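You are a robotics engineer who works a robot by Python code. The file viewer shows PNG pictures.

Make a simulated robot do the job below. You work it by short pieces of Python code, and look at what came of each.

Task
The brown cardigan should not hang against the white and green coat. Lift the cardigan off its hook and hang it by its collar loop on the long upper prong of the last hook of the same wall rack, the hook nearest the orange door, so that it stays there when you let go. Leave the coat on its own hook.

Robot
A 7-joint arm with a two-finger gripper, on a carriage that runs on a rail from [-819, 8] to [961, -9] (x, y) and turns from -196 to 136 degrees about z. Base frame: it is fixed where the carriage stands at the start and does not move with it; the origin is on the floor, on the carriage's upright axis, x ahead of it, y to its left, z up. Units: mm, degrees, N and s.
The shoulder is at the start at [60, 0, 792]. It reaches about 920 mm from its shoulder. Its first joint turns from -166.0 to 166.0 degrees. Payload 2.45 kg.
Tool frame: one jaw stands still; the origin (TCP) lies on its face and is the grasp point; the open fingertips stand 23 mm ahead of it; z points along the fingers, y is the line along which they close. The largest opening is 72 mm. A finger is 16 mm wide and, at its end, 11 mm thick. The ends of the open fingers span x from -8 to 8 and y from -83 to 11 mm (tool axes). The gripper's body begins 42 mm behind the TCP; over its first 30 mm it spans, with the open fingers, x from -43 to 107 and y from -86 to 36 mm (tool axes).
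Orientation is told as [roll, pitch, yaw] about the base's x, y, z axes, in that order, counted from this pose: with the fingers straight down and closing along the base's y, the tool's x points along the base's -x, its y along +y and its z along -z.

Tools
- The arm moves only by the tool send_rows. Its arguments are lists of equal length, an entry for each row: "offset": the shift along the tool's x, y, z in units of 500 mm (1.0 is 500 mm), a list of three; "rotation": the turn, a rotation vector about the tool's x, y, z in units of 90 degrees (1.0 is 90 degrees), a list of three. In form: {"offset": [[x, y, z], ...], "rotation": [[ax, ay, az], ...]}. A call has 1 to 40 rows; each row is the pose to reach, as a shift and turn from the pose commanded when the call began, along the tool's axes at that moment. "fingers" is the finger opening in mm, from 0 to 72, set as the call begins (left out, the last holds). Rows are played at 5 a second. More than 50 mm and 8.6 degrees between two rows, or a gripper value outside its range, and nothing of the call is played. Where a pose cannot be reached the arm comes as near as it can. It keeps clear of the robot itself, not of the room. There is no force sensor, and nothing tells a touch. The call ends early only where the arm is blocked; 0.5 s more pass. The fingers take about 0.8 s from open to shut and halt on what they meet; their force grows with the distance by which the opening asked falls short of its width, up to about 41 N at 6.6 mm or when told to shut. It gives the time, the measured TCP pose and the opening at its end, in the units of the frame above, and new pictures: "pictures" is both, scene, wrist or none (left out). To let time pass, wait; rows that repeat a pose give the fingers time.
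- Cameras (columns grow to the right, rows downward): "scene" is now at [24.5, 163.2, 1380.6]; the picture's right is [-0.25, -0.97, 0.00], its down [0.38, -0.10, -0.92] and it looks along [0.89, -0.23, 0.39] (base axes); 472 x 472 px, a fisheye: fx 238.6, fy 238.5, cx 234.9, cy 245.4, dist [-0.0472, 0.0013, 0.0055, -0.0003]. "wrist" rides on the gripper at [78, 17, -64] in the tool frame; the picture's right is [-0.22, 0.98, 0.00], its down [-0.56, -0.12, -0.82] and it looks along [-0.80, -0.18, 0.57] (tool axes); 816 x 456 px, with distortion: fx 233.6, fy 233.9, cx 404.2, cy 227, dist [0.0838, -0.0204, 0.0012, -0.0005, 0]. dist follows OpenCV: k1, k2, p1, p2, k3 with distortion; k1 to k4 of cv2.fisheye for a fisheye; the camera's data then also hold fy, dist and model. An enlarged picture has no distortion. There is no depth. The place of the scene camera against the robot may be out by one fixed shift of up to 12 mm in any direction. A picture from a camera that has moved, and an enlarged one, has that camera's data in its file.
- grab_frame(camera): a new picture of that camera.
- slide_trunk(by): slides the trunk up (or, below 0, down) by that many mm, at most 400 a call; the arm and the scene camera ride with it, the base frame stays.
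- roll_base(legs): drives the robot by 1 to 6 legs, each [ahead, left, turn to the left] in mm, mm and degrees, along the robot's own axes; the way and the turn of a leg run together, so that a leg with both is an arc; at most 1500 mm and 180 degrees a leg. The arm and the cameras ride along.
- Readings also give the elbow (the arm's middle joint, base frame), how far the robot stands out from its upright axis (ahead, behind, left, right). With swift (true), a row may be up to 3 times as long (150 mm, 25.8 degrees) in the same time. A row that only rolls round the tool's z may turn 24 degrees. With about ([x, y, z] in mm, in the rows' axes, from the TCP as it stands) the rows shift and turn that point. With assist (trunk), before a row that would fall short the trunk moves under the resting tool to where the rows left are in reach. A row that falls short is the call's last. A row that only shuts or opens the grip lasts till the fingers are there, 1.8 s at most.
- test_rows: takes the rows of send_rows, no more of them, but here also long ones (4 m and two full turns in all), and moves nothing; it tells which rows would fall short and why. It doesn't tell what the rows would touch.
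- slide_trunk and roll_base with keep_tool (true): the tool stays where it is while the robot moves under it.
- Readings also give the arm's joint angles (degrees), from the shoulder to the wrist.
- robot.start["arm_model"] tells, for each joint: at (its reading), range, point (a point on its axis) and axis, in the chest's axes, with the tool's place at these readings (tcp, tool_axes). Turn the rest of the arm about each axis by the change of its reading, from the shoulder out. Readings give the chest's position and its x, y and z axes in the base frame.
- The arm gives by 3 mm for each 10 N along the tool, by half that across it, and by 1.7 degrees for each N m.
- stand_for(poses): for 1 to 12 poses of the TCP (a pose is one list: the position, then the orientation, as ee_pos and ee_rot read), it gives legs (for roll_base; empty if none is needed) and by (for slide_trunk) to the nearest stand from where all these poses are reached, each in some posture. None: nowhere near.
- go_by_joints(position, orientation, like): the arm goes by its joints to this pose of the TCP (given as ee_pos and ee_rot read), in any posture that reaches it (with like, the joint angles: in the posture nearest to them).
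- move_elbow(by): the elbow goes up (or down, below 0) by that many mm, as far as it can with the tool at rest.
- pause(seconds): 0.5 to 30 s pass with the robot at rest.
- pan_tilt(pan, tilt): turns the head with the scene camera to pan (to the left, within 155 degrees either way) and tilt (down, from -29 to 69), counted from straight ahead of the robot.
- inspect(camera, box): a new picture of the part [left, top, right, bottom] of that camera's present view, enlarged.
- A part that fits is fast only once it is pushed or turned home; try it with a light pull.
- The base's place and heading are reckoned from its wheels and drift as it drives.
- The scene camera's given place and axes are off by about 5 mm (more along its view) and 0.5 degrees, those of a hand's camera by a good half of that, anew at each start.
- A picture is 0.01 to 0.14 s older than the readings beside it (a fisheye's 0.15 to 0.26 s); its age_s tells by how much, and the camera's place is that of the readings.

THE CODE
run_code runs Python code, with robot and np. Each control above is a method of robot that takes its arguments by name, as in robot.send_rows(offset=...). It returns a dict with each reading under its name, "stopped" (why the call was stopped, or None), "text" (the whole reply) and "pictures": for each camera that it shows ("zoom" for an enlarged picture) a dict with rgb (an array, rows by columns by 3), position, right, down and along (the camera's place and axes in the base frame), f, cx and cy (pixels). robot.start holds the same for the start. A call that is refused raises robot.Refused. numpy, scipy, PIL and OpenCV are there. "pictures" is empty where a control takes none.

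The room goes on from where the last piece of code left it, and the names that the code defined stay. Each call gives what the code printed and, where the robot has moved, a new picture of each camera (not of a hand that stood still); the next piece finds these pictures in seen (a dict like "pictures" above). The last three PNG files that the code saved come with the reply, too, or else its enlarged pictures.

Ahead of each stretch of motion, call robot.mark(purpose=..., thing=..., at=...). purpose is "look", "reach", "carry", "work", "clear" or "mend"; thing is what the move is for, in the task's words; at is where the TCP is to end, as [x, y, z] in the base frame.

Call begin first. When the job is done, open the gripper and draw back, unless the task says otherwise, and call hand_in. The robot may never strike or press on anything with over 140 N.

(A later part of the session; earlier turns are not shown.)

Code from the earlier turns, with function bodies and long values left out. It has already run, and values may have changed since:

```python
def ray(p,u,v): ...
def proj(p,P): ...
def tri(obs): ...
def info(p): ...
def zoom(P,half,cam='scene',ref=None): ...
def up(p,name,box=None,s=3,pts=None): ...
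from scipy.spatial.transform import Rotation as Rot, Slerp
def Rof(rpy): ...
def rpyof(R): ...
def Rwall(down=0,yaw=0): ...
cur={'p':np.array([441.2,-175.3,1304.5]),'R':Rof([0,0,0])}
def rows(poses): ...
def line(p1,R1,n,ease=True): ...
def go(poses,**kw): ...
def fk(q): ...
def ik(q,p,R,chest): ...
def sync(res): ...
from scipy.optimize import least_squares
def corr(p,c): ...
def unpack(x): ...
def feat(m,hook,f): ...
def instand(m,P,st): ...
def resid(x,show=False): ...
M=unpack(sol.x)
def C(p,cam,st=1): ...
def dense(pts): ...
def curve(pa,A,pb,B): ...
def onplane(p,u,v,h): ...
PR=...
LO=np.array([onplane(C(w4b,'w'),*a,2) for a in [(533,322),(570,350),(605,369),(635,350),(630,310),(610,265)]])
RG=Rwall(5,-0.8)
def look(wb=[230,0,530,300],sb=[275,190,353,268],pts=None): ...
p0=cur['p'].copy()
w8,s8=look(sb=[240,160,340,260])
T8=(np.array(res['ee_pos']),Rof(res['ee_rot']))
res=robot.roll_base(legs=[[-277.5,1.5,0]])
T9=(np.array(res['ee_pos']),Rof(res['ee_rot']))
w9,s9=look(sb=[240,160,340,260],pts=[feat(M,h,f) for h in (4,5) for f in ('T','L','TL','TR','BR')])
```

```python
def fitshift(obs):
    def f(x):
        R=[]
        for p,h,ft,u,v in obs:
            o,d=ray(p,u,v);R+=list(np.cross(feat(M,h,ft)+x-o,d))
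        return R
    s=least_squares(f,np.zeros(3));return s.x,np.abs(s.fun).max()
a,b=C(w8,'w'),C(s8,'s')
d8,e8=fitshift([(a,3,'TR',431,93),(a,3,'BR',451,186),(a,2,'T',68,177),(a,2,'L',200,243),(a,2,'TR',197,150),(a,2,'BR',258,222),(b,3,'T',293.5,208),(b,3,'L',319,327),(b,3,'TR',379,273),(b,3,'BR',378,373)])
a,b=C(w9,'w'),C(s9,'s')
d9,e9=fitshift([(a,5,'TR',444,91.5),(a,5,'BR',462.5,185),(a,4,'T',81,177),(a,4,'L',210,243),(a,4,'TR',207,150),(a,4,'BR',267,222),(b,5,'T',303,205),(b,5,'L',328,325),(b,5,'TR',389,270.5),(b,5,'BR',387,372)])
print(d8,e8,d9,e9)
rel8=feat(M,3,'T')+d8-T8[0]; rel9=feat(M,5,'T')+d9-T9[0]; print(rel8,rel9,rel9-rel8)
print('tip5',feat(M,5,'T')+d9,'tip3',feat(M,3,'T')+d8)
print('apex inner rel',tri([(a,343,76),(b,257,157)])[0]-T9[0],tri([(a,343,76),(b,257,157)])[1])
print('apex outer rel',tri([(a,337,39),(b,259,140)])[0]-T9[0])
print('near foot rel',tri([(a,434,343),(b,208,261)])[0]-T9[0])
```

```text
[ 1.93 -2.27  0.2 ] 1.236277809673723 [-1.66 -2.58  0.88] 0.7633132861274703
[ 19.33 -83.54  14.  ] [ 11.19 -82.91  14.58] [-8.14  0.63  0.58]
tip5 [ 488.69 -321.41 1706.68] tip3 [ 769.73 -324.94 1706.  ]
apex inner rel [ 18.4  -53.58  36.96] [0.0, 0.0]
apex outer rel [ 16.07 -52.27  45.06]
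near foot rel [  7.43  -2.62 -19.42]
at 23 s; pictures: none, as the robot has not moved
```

```python
n9=curve(a,[(434,340),(420,220),(417,170),(408,130),(390,95),(365,68)],b,[(208,261),(214,238),(226,214),(238,198),(253,181),(266,166),(267,153),(260,147)])-T9[0]
f9=curve(a,[(322,255),(308,205),(302,160),(304,115),(318,78)],b,[(190,214),(208,189),(222,173),(237,159),(250,149),(258,146)])-T9[0]
print(n9,f9)
ap=np.array([17.2,-53,41.])
LP=np.r_[n9,[ap],f9[::-1]]
LPd=np.concatenate([np.linspace(LP[i],LP[i+1],12) for i in range(len(LP)-1)])
O5=feat(M,5,(0,0,0))+d9
Q=Rot.from_euler('z',M['yaw'],degrees=True)
def poly(P): return np.concatenate([np.linspace(P[i],P[i+1],15) for i in range(len(P)-1)])
prong=O5+Q.apply(poly(np.r_[[[0,M['T'][0],M['T'][1]-4]],PR]));low=O5+Q.apply(poly(np.r_[[[0,M['L'][0],M['L'][1]-4]],LO]))
from scipy.spatial.distance import cdist
import PIL.ImageDraw as ID
def fingerpts(gap):
    g=[(x,y,z) for x in (-8,0,8) for y in (0,5,11,-gap,-gap-5,-gap-11) for z in np.linspace(-42,23,14)]
    return np.array(g,float)@RG.T
def clear(p): return round(cdist(LPd+p,prong).min()-7,1),round(cdist(LPd+p,low).min()-7,1),round(cdist(fingerpts(36)+p,np.r_[prong,low]).min()-4.5,1)
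print(O5,prong[0])
for z in range(1695,1615,-6):
    print(z,[ (y,)+clear(np.array([470.3,y,z])) for y in range(-255,-320,-6) if (y+262)*-1.0+ (z-1690)*0.8>-14 and (y+262)*-1.0+(z-1690)*0.8<14])
```

```text
[ 485.13 -241.89 1672.81] [0.6, 0.6]
[ 481.52 -260.7  1704.5 ] [0.0, 0.0]
[ 480.02 -269.79 1713.05] [0.0, 0.0]
[ 480.86 -278.35 1718.98] [0.0, 0.0]
[ 483.94 -285.04 1725.08] [0.0, 0.0]
[ 488.43 -287.53 1731.28] [0.0, 0.0]
[ 512.49 -260.08 1699.53] [0.5, 0.5]
[ 513.92 -270.78 1708.84] [0.0, 0.0]
[ 512.04 -278.48 1717.61] [0.0, 0.0]
[ 507.95 -285.07 1725.55] [0.0, 0.0]
[ 501.14 -288.39 1731.55] [0.0, 0.0]
[[  7.63  -3.39 -19.29]
 [  4.02 -22.2   12.4 ]
 [  2.52 -31.29  20.95]
 [  3.36 -39.85  26.88]
 [  6.44 -46.54  32.98]
 [ 10.93 -49.03  39.18]] [[ 34.99 -21.58   7.43]
 [ 36.42 -32.28  16.74]
 [ 34.54 -39.98  25.51]
 [ 30.45 -46.57  33.45]
 [ 23.64 -49.89  39.45]]
[ 487.82 -384.05 1647.04] [ 488.69 -321.41 1702.68]
1695 [(-255, np.float64(27.3), np.float64(85.5), np.float64(40.6)), (-261, np.float64(24.1), np.float64(80.3), np.float64(35.1)), (-267, np.float64(21.0), np.float64(75.2), np.float64(29.8))]
1689 [(-255, np.float64(23.2), np.float64(81.6), np.float64(40.9)), (-261, np.float64(19.6), np.float64(77.4), np.float64(35.4)), (-267, np.float64(16.8), np.float64(72.2), np.float64(30.2)), (-273, np.float64(14.6), np.float64(67.1), np.float64(25.2))]
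1683 [(-255, np.float64(18.2), np.float64(77.3), np.float64(41.9)), (-261, np.float64(15.5), np.float64(73.3), np.float64(36.7)), (-267, np.float64(12.5), np.float64(69.3), np.float64(31.6)), (-273, np.float64(10.7), np.float64(64.1), np.float64(26.8)), (-279, np.float64(9.7), np.float64(59.0), np.float64(22.6))]
1677 [(-261, np.float64(10.0), np.float64(69.0), np.float64(38.7)), (-267, np.float64(8.0), np.float64(65.1), np.float64(33.9)), (-273, np.float64(6.8), np.float64(61.1), np.float64(29.5)), (-279, np.float64(7.1), np.float64(56.1), np.float64(25.5)), (-285, np.float64(8.3), np.float64(51.0), np.float64(21.8))]
1671 [(-267, np.float64(2.2), np.float64(60.8), np.float64(36.9)), (-273, np.float64(2.2), np.float64(56.9), np.float64(32.7)), (-279, np.float64(4.4), np.float64(53.0), np.float64(28.6)), (-285, np.float64(7.8), np.float64(48.1), np.float64(24.7)), (-291, np.float64(8.5), np.float64(43.0), np.float64(21.1))]
1665 [(-273, np.float64(-2.5), np.float64(52.7), np.float64(36.0)), (-279, np.float64(2.2), np.float64(48.8), np.float64(31.8)), (-285, np.float64(6.6), np.float64(44.9), np.float64(27.8)), (-291, np.float64(8.0), np.float64(40.1), np.float64(23.9))]
1659 [(-273, np.float64(-4.0), np.float64(48.7), np.float64(39.4)), (-279, np.float64(0.2), np.float64(44.7), np.float64(35.1)), (-285, np.float64(4.0), np.float64(40.8), np.float64(31.0)), (-291, np.float64(6.8), np.float64(37.0), np.float64(27.0)), (-297, np.float64(8.1), np.float64(32.4), np.float64(23.2))]
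1653 [(-279, np.float64(-3.1), np.float64(40.7), np.float64(38.5)), (-285, np.float64(1.1), np.float64(36.9), np.float64(34.3)), (-291, np.float64(4.8), np.float64(33.1), np.float64(30.1)), (-297, np.float64(7.1), np.float64(29.4), np.float64(25.6)), (-303, np.float64(8.1), np.float64(24.7), np.float64(21.0))]
1647 [(-285, np.float64(-2.1), np.float64(33.0), np.float64(35.5)), (-291, np.float64(2.1), np.float64(29.3), np.float64(30.3)), (-297, np.float64(5.6), np.float64(25.7), np.float64(25.3)), (-303, np.float64(7.3), np.float64(22.2), np.float64(20.8)), (-309, np.float64(8.1), np.float64(17.6), np.float64(17.0))]
1641 [(-291, np.float64(-1.2), np.float64(25.6), np.float64(29.8)), (-297, np.float64(2.9), np.float64(22.3), np.float64(24.9)), (-303, np.float64(6.1), np.float64(19.0), np.float64(20.3)), (-309, np.float64(7.5), np.float64(15.3), np.float64(16.5)), (-315, np.float64(8.0), np.float64(11.3), np.float64(13.9))]
1635 [(-297, np.float64(-0.4), np.float64(18.9), np.float64(24.4)), (-303, np.float64(3.6), np.float64(16.2), np.float64(19.9)), (-309, np.float64(5.7), np.float64(13.2), np.float64(16.2)), (-315, np.float64(6.5), np.float64(9.7), np.float64(13.8))]
1629 [(-297, np.float64(-3.7), np.float64(15.6), np.float64(24.5)), (-303, np.float64(-0.4), np.float64(13.4), np.float64(20.1)), (-309, np.float64(1.9), np.float64(10.8), np.float64(16.4)), (-315, np.float64(2.2), np.float64(8.5), np.float64(13.9))]
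1623 [(-303, np.float64(-5.1), np.float64(10.3), np.float64(20.9)), (-309, np.float64(-3.9), np.float64(9.3), np.float64(17.0)), (-315, np.float64(-3.6), np.float64(8.0), np.float64(14.3))]
1617 [(-309, np.float64(-4.3), np.float64(8.2), np.float64(17.8)), (-315, np.float64(-4.5), np.float64(8.1), np.float64(14.9))]
at 23 s; pictures: none, as the robot has not moved
```

```python
cur['p']=T9[0].copy();cur['R']=T9[1].copy();RH=T9[1].copy()
robot.mark(purpose='carry',thing='brown cardigan',at=[470,-295,1660])
res=go([(np.array(p,float),RH) for p in [(475.5,-243,1692),(472,-253,1691),(470.3,-265,1688),(470.3,-276,1682),(470.3,-285,1674),(470.3,-291,1666),(470.3,-295,1660)]])
w10,s10=look(sb=[265,180,343,258])
```

```text
{'time': 24.6, 'ee_pos': [469.1, -295.1, 1658.7], 'ee_rot': [2.1, 84.9, 91.5], 'finger_gap': 36.6, 'joint angles': [-0.2, -3.4, -20.2, 67.7, -103.5, 88.3, -144.4], 'elbow': [215.1, -12.8, 1500.7], 'chest position': [142.3, -1.5, 1094.7]}
at 25 s; pictures: scene, wrist, a.png, b.png
```

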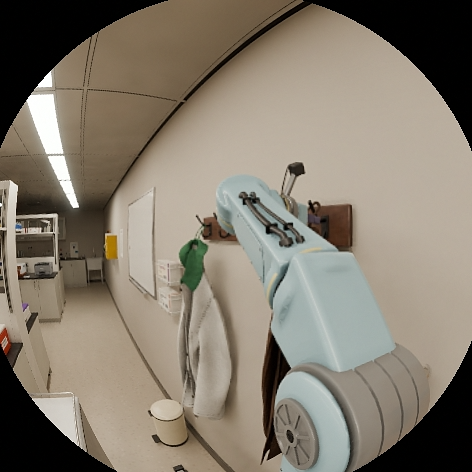

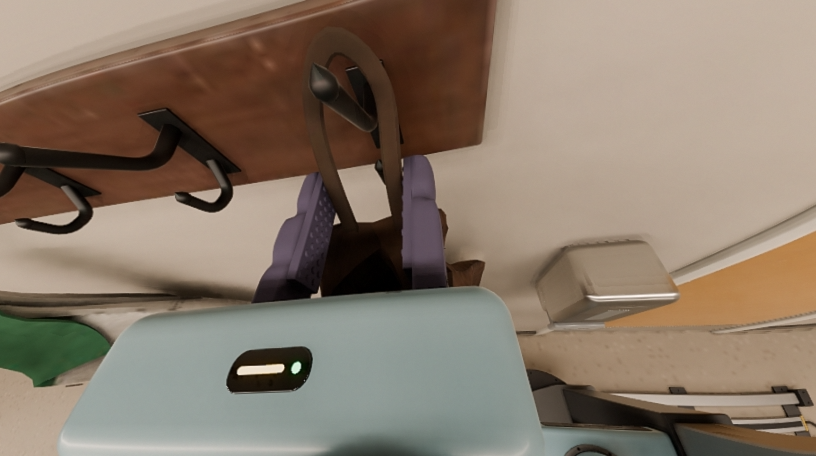

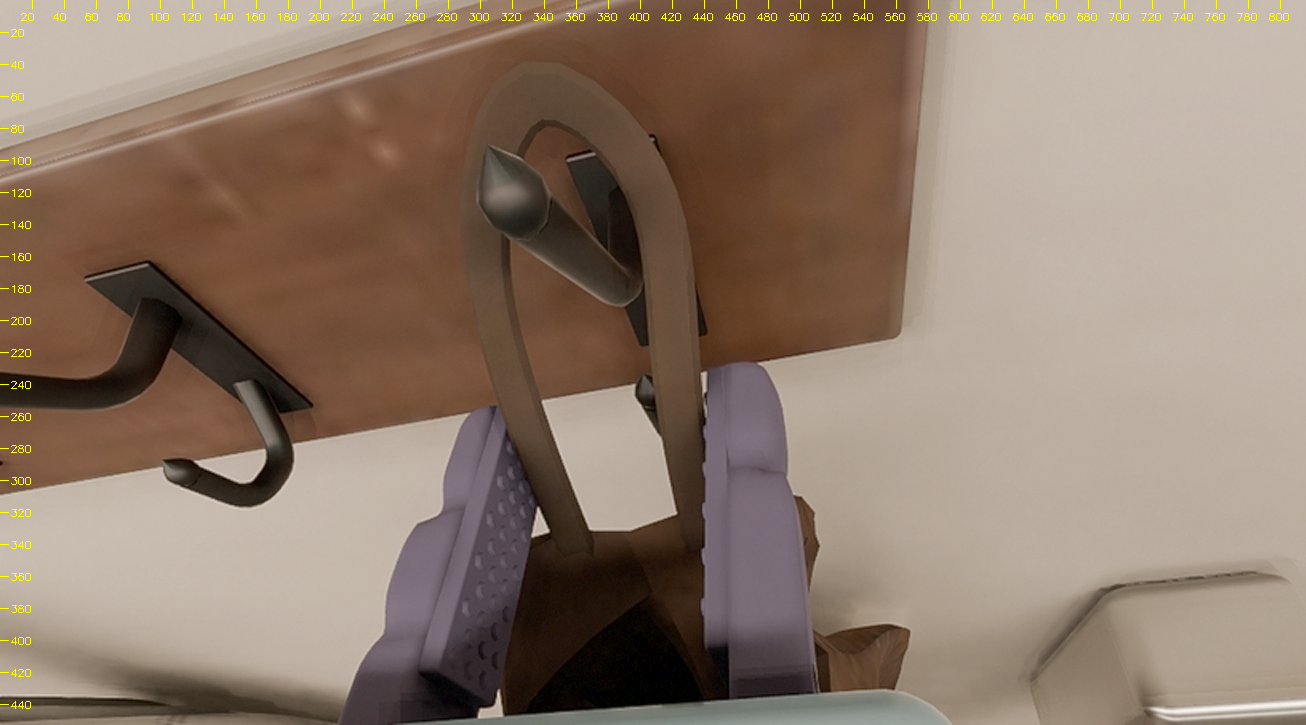

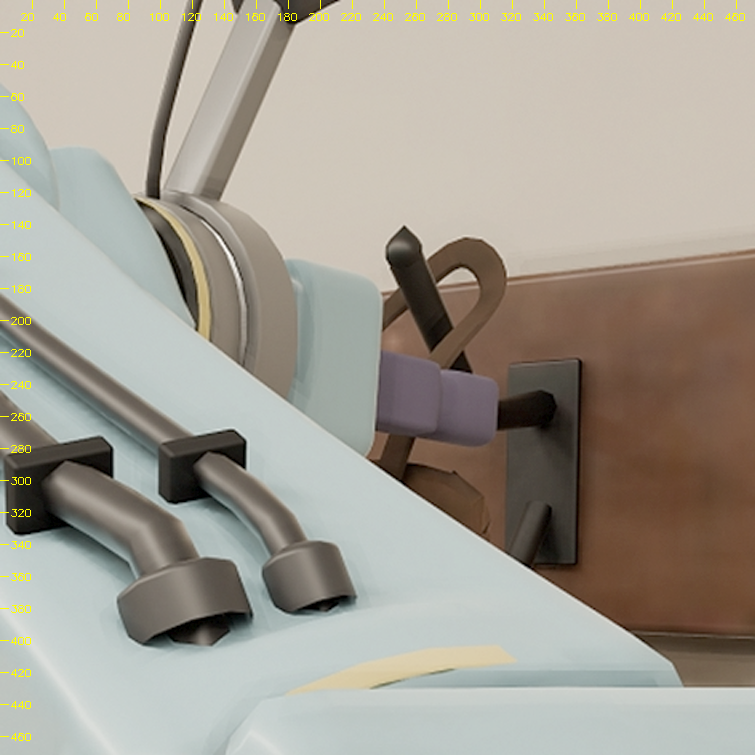

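```python
robot.mark(purpose='carry',thing='brown cardigan',at=[470,-308,1627])
res=go([(np.array(p,float),RH) for p in [(470.6,-298,1655),(470.8,-303,1647),(470.8,-307,1638),(470.8,-308,1631),(470.8,-308,1627)]])
w11,s11=look()
```

```text
{'time': 26.1, 'ee_pos': [471.5, -309.7, 1626.6], 'ee_rot': [1.7, 84.9, 90.9], 'finger_gap': 36.6, 'joint angles': [0.5, -5.1, -21.0, 75.9, -104.2, 84.7, -136.5], 'elbow': [202.2, -16.5, 1500.2], 'chest position': [142.3, -1.7, 1094.7]}
at 26 s; pictures: scene, wrist, a.png, b.png
```

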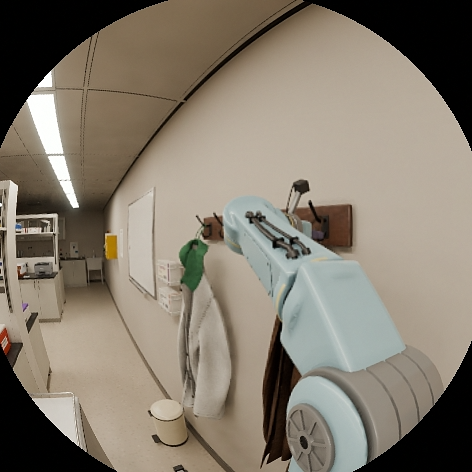

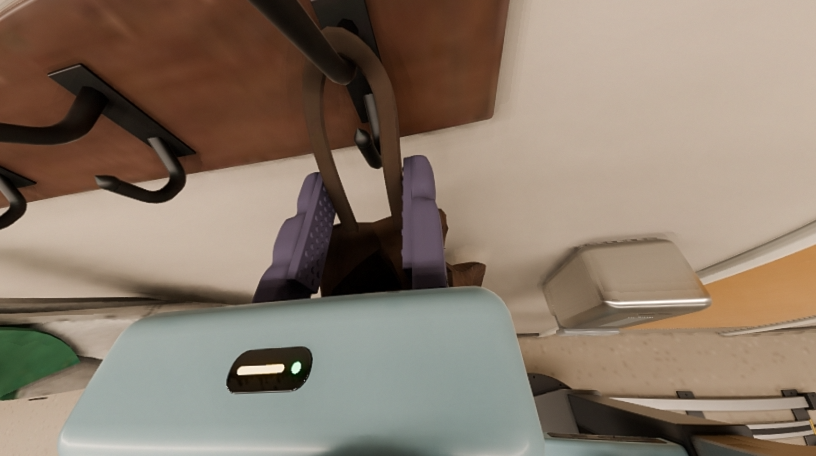

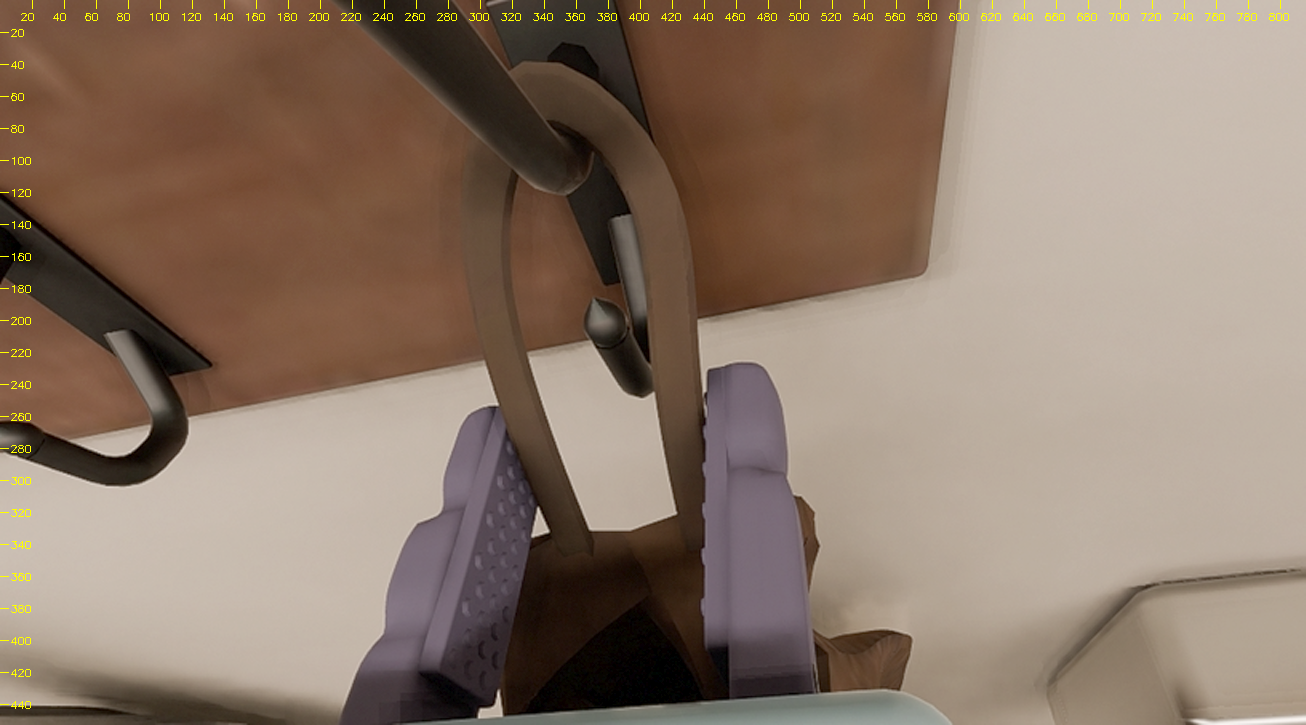

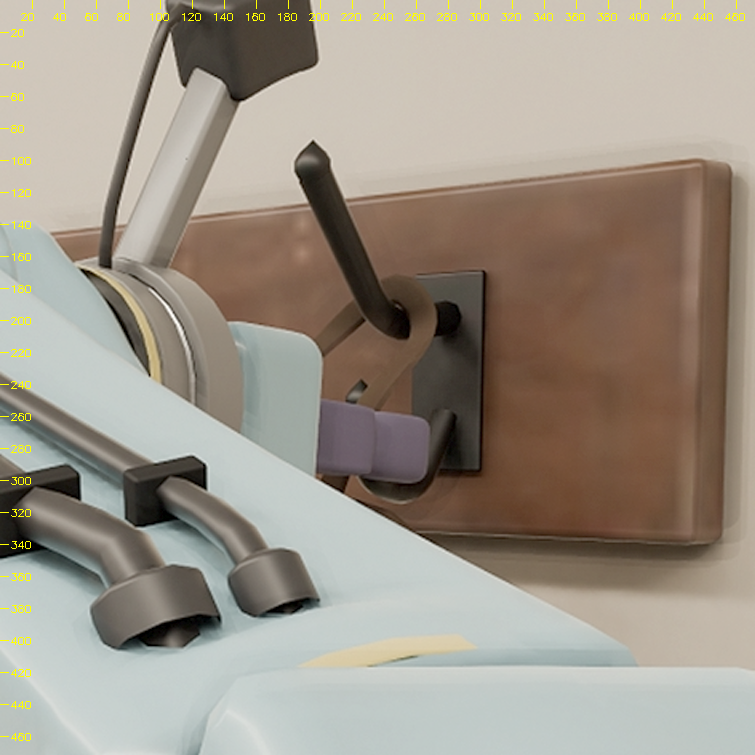

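```python
robot.mark(purpose='clear',thing='brown cardigan',at=[464,-200,1640])
res=go([(np.array(p,float),RH) for p in [(470.5,-308,1626),(468,-308,1626),(465,-307,1626),(464,-301,1627),(464,-287,1629),(464,-265,1632),(464,-238,1636),(464,-213,1639),(464,-200,1640)]],fingers=60)
w12,s12=look(wb=[230,0,600,300],sb=[275,190,365,280])
```

```text
{'time': 28.4, 'ee_pos': [464.7, -198.9, 1641.6], 'ee_rot': [1.4, 85.0, 90.7], 'finger_gap': 60.6, 'joint angles': [-0.6, -8.5, -2.9, 76.5, -120.2, 109.3, -147.4], 'elbow': [180.8, -2.4, 1500.2], 'chest position': [142.3, -1.5, 1094.7]}
at 28 s; pictures: scene, wrist, a.png, b.png
```

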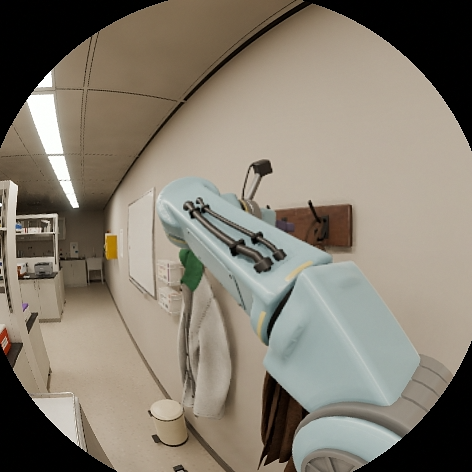

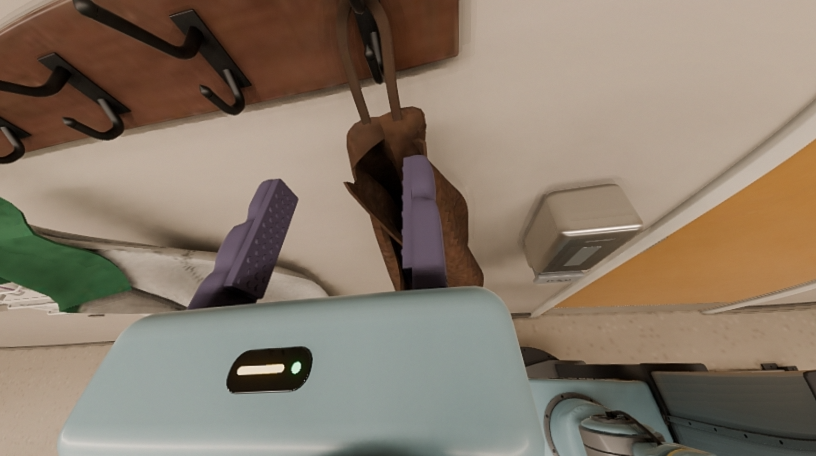

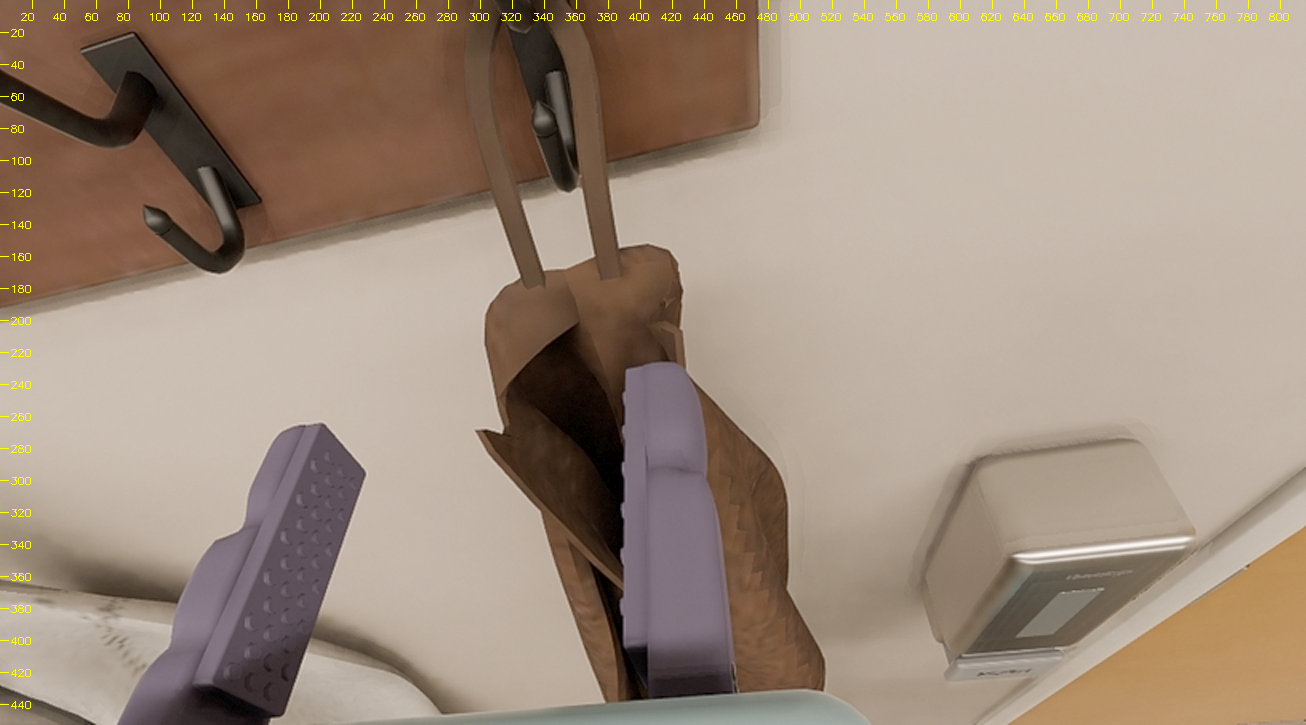

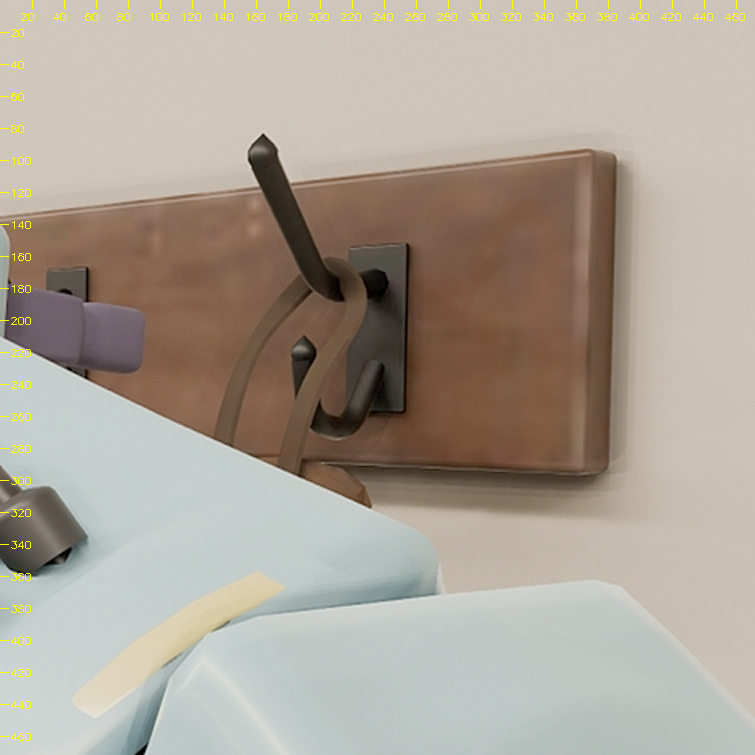

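```python
robot.pause(seconds=2)
w13,s13=look(wb=[230,0,600,300],sb=[275,190,365,280])
print(np.abs(w13['rgb'].astype(int)-w12['rgb']).mean())
s14=robot.inspect(camera='scene',box=[140,180,400,470])['pictures']['zoom'];up(s14,'c.png',None,1.6)
```

```text
4.835818580559524
at 30 s; pictures: scene, wrist, a.png, b.png, c.png
```

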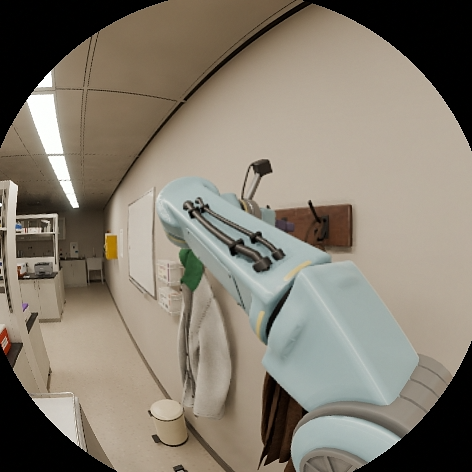

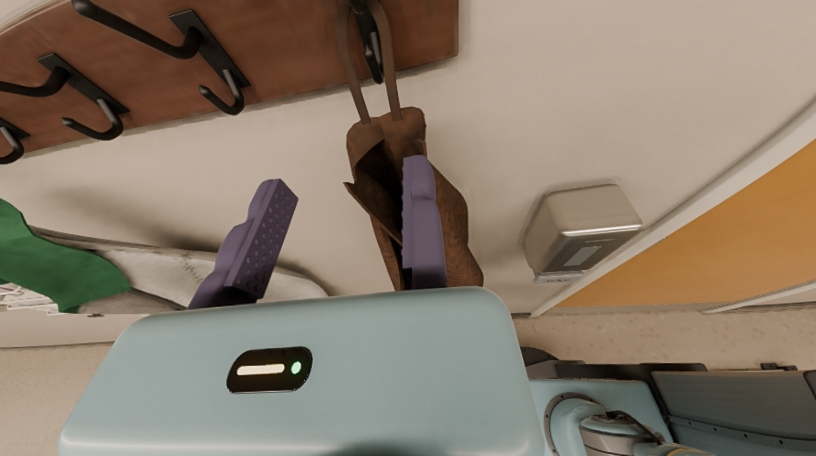

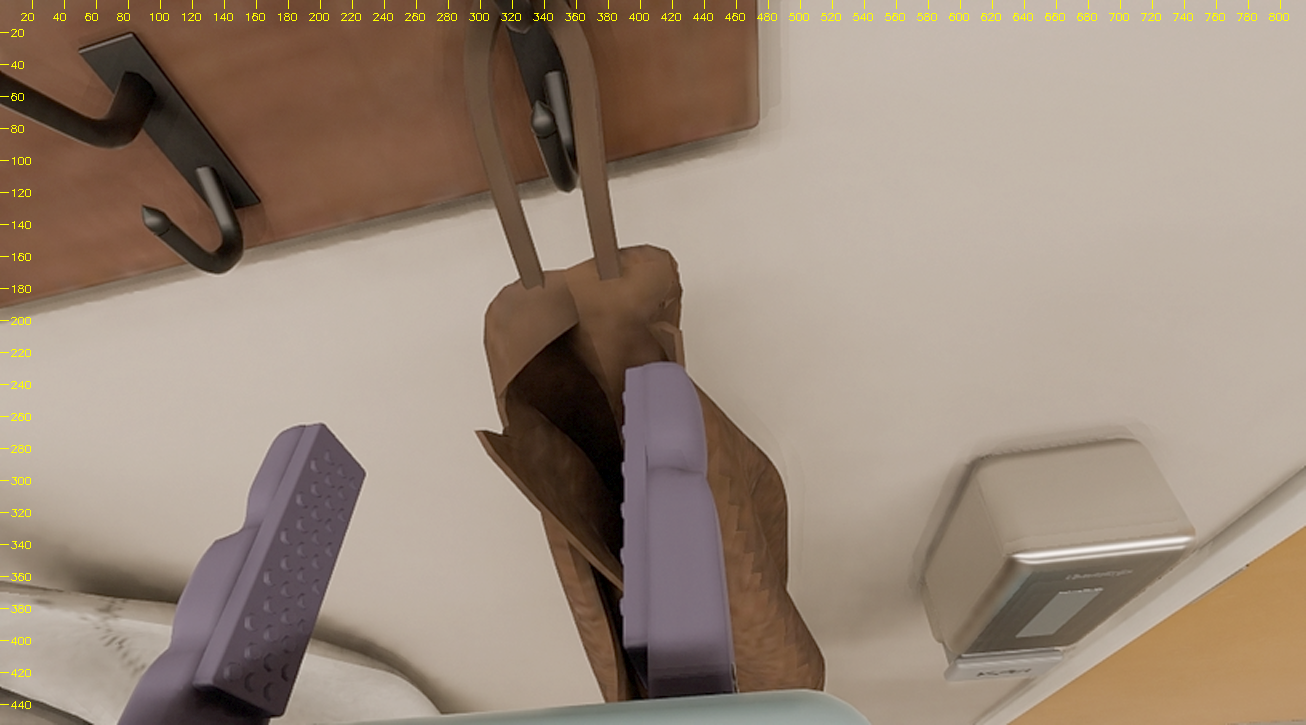

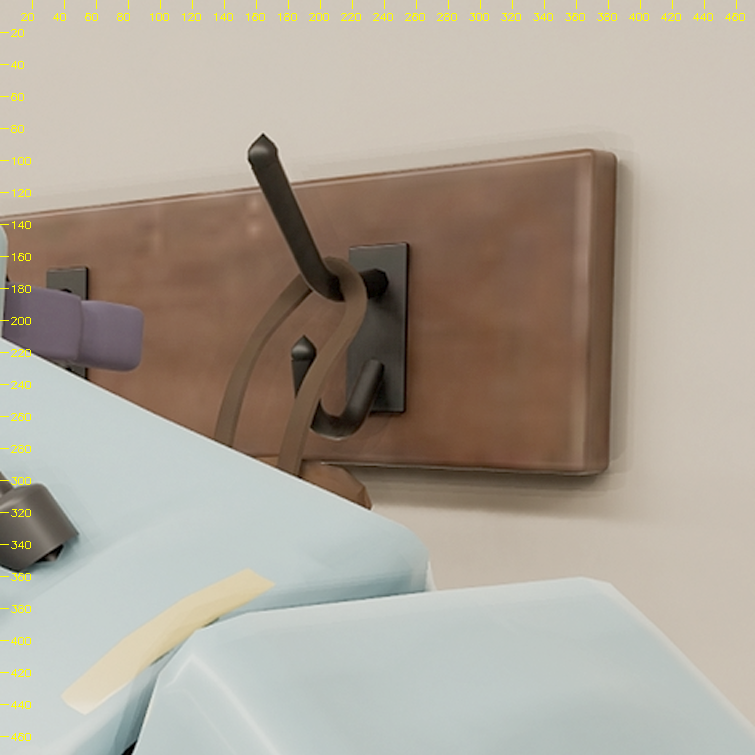

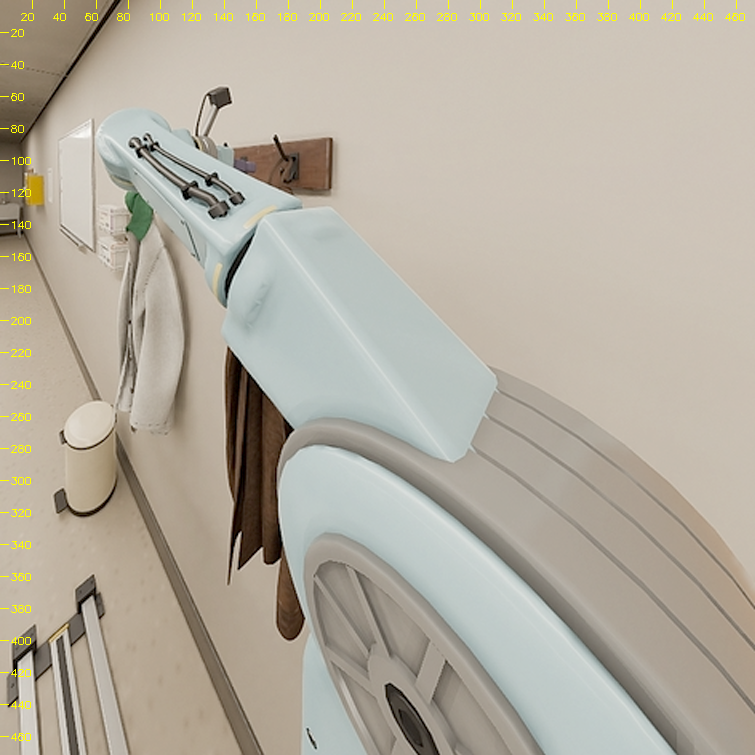

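Request:
hand_in()

```text
Handed in.
```

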